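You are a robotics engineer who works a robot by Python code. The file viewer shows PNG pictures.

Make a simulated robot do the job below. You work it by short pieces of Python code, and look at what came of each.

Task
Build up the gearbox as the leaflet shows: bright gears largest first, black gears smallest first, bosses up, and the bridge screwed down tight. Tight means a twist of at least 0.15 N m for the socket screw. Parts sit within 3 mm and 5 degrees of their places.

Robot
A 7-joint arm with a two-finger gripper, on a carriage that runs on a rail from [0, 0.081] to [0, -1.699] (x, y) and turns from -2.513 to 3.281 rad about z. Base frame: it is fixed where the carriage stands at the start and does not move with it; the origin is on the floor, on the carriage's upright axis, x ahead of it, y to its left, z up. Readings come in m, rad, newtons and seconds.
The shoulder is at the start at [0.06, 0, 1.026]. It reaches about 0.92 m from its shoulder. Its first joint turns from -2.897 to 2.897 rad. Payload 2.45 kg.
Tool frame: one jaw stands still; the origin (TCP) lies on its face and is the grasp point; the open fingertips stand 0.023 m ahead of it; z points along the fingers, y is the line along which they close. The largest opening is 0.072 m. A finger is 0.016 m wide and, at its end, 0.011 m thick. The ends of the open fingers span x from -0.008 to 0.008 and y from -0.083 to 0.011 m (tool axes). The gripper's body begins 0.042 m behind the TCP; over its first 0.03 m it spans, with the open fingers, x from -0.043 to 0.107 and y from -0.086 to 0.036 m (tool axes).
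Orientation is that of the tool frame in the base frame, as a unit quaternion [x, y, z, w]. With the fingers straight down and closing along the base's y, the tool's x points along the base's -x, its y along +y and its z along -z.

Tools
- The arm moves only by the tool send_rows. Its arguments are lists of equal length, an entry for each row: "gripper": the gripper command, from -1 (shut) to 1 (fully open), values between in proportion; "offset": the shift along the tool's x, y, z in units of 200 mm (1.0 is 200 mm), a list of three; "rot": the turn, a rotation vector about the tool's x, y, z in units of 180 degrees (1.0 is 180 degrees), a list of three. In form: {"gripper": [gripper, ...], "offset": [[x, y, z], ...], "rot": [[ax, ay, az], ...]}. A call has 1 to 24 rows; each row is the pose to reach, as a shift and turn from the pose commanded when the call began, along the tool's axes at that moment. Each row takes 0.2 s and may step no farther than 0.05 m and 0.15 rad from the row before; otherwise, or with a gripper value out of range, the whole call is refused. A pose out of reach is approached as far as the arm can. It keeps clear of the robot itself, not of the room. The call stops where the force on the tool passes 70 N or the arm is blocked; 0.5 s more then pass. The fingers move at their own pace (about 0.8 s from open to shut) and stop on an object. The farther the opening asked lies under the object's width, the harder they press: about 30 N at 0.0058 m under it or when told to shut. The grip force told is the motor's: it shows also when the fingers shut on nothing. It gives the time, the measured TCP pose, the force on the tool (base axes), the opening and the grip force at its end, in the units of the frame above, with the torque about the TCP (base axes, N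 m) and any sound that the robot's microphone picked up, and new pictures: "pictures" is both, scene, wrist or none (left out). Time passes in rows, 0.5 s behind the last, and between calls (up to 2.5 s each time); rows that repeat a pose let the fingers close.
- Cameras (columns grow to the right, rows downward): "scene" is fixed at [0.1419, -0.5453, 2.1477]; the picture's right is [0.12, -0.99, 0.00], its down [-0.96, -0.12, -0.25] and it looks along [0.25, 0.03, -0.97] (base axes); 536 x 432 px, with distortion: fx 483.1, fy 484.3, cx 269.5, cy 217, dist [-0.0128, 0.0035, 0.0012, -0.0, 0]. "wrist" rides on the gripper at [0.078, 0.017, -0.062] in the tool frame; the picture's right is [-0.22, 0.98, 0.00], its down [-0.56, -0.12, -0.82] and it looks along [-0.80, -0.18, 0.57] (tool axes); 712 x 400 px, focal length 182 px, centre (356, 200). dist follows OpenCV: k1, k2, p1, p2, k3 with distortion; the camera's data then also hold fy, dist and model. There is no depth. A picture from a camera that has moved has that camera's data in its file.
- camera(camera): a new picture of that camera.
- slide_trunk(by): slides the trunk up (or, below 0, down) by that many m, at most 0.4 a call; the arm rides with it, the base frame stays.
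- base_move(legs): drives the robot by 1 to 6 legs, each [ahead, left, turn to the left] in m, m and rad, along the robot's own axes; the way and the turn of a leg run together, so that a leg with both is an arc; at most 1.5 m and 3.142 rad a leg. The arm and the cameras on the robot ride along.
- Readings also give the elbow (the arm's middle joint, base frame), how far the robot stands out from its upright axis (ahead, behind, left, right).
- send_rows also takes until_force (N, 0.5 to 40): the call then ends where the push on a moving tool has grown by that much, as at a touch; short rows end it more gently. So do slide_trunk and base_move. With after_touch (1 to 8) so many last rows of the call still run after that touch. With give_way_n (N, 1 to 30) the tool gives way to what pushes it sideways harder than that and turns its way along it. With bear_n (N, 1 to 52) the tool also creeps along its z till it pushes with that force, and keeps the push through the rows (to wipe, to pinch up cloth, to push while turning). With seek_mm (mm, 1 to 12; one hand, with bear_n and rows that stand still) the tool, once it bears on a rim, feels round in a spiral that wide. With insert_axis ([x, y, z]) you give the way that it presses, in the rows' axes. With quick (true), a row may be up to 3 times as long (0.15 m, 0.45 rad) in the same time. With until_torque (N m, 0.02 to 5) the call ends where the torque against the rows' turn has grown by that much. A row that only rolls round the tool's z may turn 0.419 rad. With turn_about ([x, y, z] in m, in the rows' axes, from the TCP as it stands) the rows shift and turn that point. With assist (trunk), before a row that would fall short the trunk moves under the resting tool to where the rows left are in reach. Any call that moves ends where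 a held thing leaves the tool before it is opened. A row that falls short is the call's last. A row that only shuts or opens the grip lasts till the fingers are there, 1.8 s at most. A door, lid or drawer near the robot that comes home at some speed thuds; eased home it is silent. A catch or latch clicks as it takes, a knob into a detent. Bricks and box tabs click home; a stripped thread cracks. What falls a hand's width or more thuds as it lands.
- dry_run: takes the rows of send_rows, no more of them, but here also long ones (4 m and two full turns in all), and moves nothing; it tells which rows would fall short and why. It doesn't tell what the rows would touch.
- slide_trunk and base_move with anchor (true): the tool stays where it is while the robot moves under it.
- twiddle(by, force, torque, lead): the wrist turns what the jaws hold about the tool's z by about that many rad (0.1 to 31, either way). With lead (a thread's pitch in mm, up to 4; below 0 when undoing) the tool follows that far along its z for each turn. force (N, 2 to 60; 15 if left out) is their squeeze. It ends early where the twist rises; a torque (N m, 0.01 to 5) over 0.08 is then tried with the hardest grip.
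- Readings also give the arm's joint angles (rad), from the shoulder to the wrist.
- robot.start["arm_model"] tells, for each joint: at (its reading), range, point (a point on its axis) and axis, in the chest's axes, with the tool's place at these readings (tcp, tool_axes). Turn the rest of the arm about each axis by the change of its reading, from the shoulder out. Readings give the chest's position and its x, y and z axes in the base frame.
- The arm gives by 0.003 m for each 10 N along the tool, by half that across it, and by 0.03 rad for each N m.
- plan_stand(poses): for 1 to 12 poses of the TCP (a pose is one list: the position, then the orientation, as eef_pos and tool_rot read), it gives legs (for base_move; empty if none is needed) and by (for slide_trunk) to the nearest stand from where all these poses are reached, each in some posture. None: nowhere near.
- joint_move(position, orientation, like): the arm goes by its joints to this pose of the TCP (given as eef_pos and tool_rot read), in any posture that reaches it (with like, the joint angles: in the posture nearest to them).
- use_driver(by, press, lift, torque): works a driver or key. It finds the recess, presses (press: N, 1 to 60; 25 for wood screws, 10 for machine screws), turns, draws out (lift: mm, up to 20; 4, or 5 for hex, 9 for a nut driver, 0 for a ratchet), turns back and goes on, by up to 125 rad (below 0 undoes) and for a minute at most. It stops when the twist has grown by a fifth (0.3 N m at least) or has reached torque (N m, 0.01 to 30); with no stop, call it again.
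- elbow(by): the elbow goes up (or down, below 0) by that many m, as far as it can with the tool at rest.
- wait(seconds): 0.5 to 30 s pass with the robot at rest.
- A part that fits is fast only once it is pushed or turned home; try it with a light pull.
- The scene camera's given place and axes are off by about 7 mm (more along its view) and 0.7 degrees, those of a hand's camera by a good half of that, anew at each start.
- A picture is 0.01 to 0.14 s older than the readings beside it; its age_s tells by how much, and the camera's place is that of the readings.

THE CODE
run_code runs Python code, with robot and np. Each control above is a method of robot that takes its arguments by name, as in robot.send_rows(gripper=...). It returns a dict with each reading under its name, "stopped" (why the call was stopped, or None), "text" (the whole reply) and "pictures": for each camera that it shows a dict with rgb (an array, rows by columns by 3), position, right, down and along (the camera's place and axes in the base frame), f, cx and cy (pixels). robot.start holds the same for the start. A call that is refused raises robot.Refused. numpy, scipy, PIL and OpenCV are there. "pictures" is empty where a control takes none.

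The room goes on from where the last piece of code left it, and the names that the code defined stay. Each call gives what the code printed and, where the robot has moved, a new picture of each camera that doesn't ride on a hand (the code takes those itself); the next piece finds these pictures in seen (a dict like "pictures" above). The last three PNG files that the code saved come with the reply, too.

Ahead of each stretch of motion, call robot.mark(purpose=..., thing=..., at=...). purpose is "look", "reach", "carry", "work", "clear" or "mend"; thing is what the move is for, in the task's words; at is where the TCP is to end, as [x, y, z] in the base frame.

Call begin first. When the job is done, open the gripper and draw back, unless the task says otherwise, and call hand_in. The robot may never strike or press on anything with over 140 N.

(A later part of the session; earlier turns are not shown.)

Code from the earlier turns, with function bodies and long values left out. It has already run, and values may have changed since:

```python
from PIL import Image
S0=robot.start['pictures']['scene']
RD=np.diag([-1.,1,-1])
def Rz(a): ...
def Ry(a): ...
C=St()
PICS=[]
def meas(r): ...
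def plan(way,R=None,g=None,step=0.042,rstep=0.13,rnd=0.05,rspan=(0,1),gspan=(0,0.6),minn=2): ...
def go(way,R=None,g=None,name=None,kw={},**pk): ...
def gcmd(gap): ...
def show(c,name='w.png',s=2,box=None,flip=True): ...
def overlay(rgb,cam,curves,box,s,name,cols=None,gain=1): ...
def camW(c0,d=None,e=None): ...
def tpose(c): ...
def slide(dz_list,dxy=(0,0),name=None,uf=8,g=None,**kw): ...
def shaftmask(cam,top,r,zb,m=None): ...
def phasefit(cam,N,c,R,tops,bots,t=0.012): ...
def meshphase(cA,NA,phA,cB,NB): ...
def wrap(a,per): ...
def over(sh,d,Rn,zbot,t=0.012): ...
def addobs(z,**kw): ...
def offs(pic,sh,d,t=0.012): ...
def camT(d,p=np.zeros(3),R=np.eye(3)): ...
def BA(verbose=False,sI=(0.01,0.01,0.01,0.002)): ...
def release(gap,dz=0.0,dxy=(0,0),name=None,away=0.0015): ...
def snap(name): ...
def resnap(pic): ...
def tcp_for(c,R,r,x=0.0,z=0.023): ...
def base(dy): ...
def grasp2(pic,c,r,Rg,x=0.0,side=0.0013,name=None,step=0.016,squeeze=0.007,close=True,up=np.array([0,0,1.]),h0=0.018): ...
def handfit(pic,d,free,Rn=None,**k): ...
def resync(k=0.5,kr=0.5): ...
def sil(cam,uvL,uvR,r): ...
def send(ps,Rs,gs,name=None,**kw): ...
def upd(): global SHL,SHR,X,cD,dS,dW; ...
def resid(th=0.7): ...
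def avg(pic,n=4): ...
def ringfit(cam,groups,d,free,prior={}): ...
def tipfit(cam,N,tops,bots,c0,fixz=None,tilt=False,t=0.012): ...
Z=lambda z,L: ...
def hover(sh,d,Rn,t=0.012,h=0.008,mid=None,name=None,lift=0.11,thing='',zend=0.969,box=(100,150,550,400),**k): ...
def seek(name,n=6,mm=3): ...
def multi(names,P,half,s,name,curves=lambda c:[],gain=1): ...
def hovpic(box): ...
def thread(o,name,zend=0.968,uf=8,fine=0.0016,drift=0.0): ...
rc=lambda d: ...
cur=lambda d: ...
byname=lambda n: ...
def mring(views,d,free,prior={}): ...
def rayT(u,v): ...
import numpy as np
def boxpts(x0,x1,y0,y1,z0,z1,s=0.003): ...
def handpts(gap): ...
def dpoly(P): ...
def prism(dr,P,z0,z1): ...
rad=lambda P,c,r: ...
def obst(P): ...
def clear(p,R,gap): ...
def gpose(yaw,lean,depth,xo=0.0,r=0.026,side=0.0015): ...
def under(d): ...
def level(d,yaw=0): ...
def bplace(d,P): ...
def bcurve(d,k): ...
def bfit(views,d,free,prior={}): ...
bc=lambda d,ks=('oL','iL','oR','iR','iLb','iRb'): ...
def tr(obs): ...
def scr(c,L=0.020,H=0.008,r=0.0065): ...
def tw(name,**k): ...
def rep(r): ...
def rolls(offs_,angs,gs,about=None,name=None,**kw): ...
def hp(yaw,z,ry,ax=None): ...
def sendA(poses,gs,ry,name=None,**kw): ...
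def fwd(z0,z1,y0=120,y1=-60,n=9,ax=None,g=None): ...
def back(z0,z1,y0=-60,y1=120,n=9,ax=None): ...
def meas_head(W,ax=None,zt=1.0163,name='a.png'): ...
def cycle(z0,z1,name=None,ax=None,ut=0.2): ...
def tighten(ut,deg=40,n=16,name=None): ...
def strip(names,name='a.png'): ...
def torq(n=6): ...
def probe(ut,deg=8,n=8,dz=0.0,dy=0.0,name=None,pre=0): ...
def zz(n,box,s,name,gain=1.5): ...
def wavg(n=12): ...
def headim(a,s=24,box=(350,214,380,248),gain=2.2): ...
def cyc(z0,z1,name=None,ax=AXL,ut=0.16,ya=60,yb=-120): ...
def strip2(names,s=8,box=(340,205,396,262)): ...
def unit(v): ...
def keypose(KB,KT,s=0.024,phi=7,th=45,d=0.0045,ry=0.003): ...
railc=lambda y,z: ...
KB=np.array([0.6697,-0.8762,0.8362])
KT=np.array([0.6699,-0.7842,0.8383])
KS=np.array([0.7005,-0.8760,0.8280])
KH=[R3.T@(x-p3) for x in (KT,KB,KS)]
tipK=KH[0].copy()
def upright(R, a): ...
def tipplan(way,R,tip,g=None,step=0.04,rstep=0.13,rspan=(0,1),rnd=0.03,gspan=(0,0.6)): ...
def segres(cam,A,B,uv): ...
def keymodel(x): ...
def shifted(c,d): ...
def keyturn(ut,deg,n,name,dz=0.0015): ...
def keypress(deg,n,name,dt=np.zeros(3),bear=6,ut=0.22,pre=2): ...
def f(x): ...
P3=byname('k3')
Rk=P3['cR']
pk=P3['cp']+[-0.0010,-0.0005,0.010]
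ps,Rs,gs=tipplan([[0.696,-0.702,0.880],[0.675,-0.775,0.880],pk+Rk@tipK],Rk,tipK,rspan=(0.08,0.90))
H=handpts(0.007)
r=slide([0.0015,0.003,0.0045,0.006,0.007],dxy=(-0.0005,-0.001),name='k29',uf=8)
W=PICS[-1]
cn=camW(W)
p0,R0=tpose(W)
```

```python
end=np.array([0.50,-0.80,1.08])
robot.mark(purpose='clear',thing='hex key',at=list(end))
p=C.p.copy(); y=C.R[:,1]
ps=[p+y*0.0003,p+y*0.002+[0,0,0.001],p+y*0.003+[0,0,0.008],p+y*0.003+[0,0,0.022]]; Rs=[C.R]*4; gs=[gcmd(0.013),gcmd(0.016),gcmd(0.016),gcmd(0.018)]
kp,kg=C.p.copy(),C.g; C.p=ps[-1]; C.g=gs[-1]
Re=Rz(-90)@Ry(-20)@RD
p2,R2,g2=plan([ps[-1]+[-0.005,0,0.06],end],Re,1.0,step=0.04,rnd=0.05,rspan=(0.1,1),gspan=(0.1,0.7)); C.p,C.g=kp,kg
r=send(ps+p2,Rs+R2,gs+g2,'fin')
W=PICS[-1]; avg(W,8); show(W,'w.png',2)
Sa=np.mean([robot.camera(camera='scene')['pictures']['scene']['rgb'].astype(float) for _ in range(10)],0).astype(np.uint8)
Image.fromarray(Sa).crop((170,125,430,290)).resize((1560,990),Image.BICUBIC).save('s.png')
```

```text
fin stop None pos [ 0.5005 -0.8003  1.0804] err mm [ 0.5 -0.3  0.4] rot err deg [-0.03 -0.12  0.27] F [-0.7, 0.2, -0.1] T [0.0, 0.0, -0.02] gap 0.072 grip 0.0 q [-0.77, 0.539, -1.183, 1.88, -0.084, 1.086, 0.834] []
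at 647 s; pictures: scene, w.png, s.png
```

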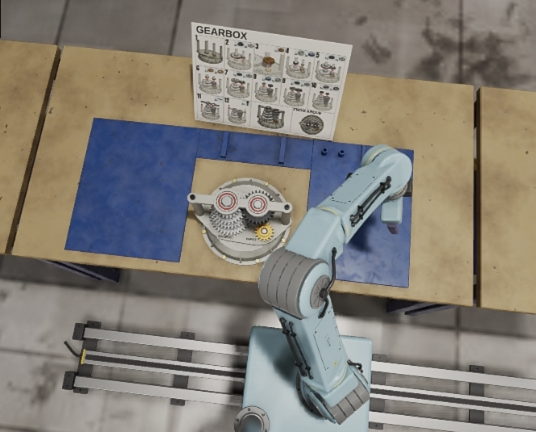

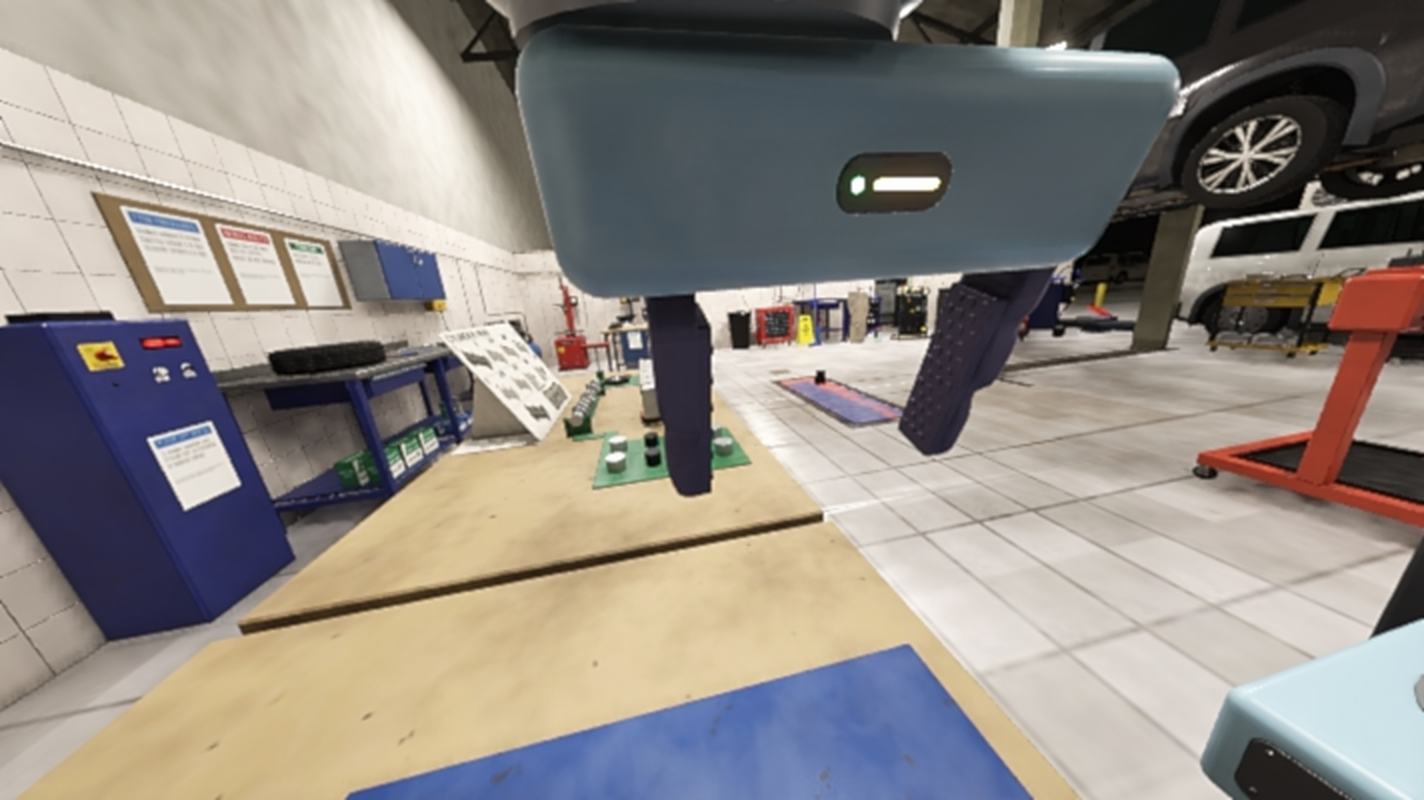

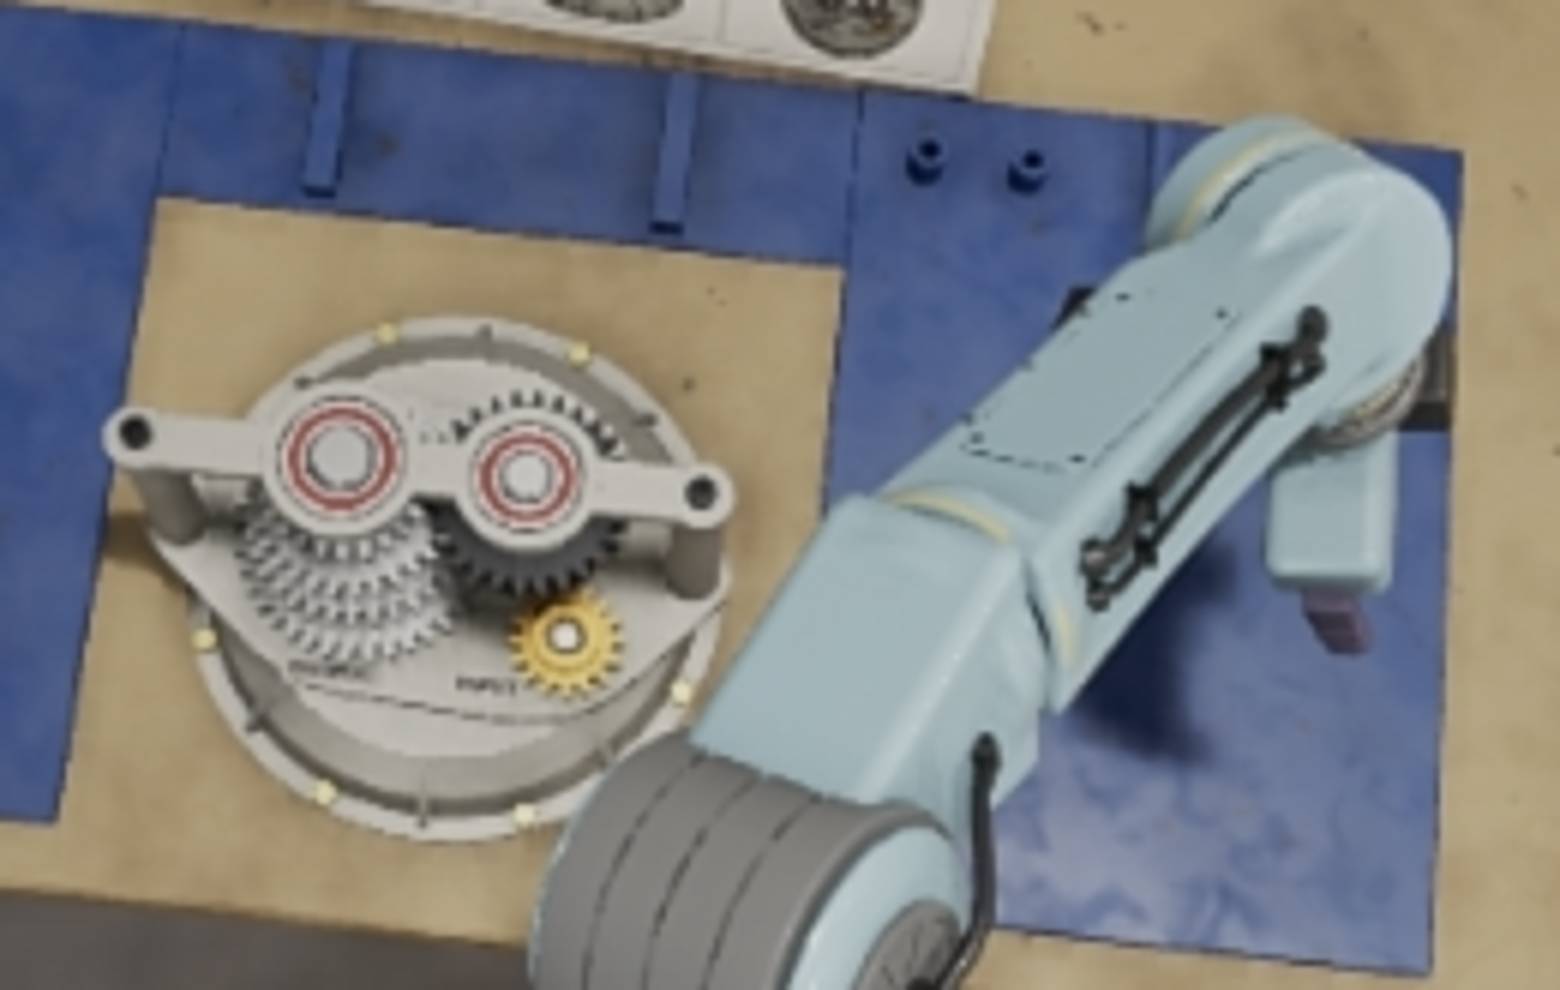

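```python
end=np.array([0.39,-0.82,1.10])
robot.mark(purpose='clear',thing='gearbox and hex key',at=list(end))
r=go([end],Rz(-80)@Ry(-8)@RD,1.0,'fin2',step=0.035)
Sa=np.mean([robot.camera(camera='scene')['pictures']['scene']['rgb'].astype(float) for _ in range(10)],0).astype(np.uint8)
Image.fromarray(Sa).crop((170,125,430,290)).resize((1560,990),Image.BICUBIC).save('s.png')
im=Image.new('RGB',(1440,640))
for k,a in enumerate((S0['rgb'],Sa)): im.paste(Image.fromarray(a).crop((345,135,417,199)).resize((720,640),Image.BICUBIC),(720*k,0))
im.save('a.png')
```

```text
fin2 stop None pos [ 0.3932 -0.8215  1.1   ] err mm [ 3.2 -1.5  0. ] rot err deg [-0.15  0.05  0.16] F [0.3, 0.0, 0.1] T [0.03, 0.01, 0.02] gap 0.072 grip 0.1 q [-1.004, 0.131, -1.375, 2.135, -0.278, 1.065, 0.742] []
at 649 s; pictures: scene, s.png, a.png
```

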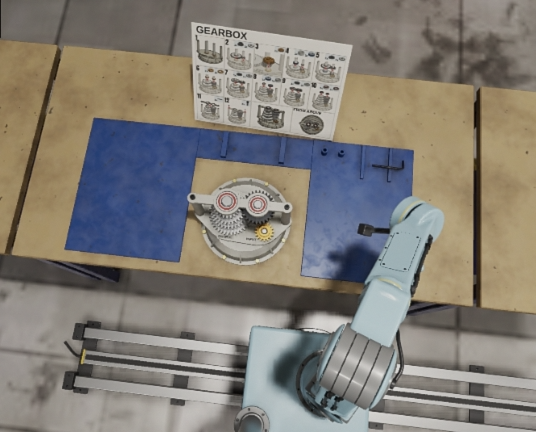

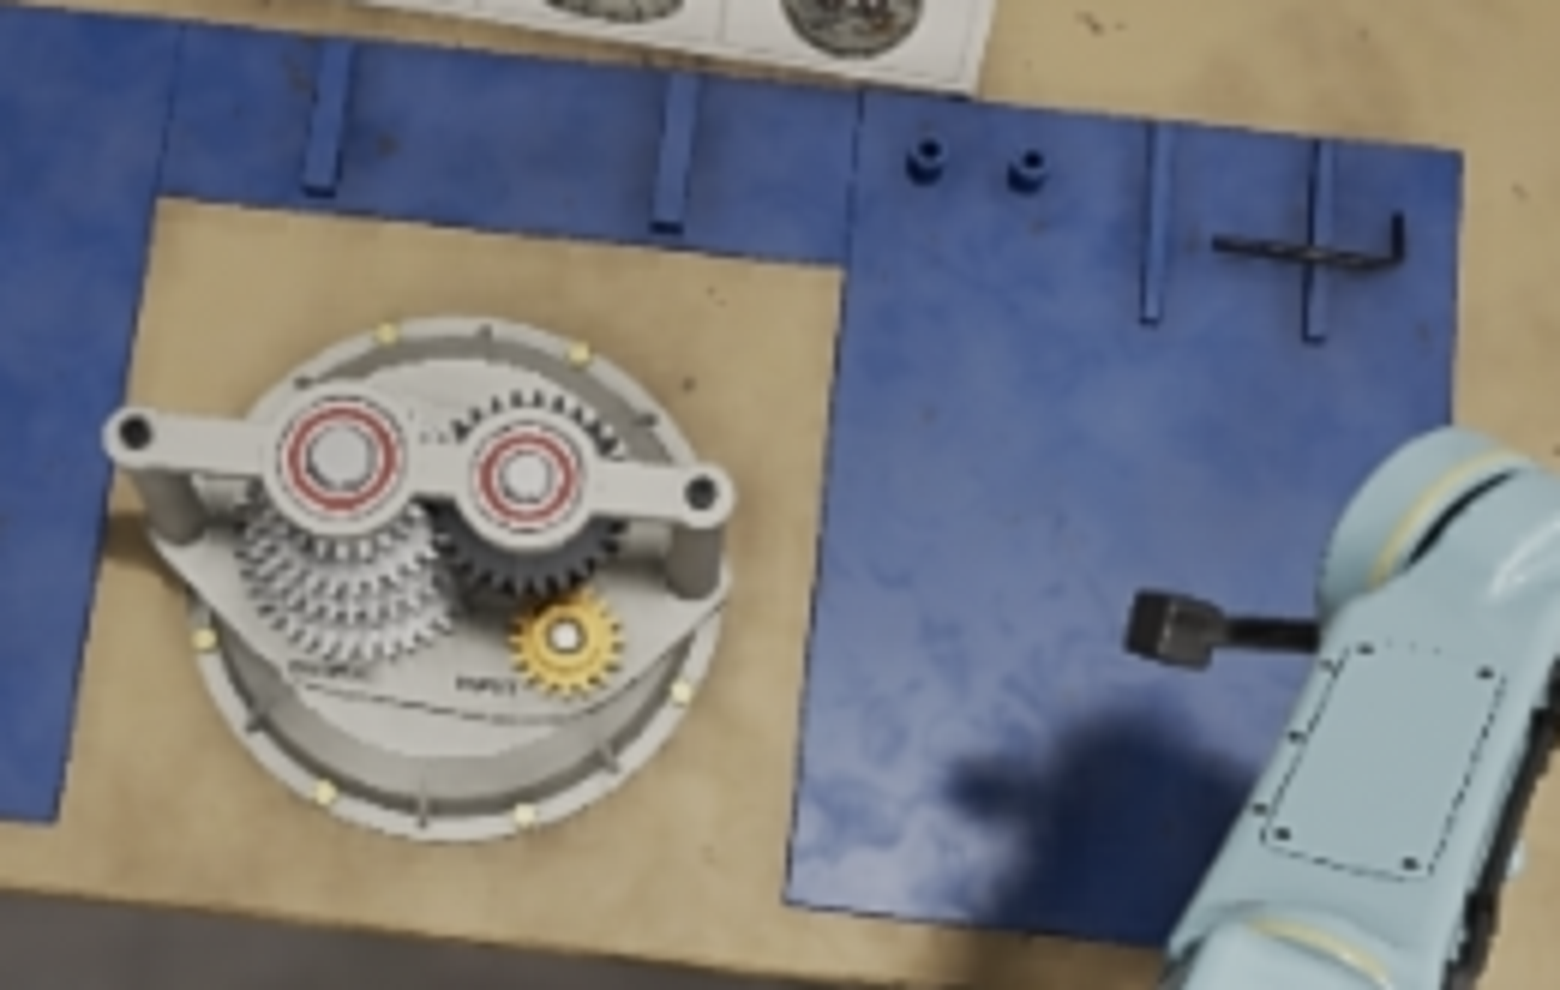

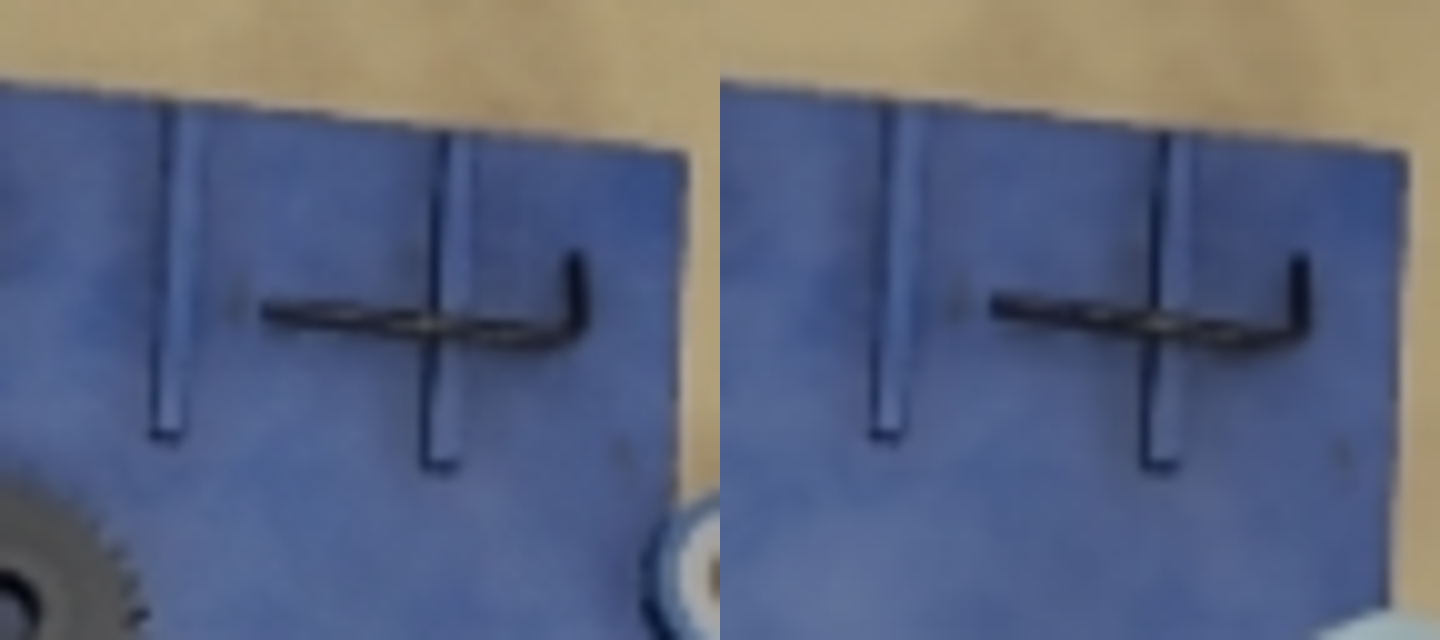

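Request:
hand_in()

```text
Handed in.
```

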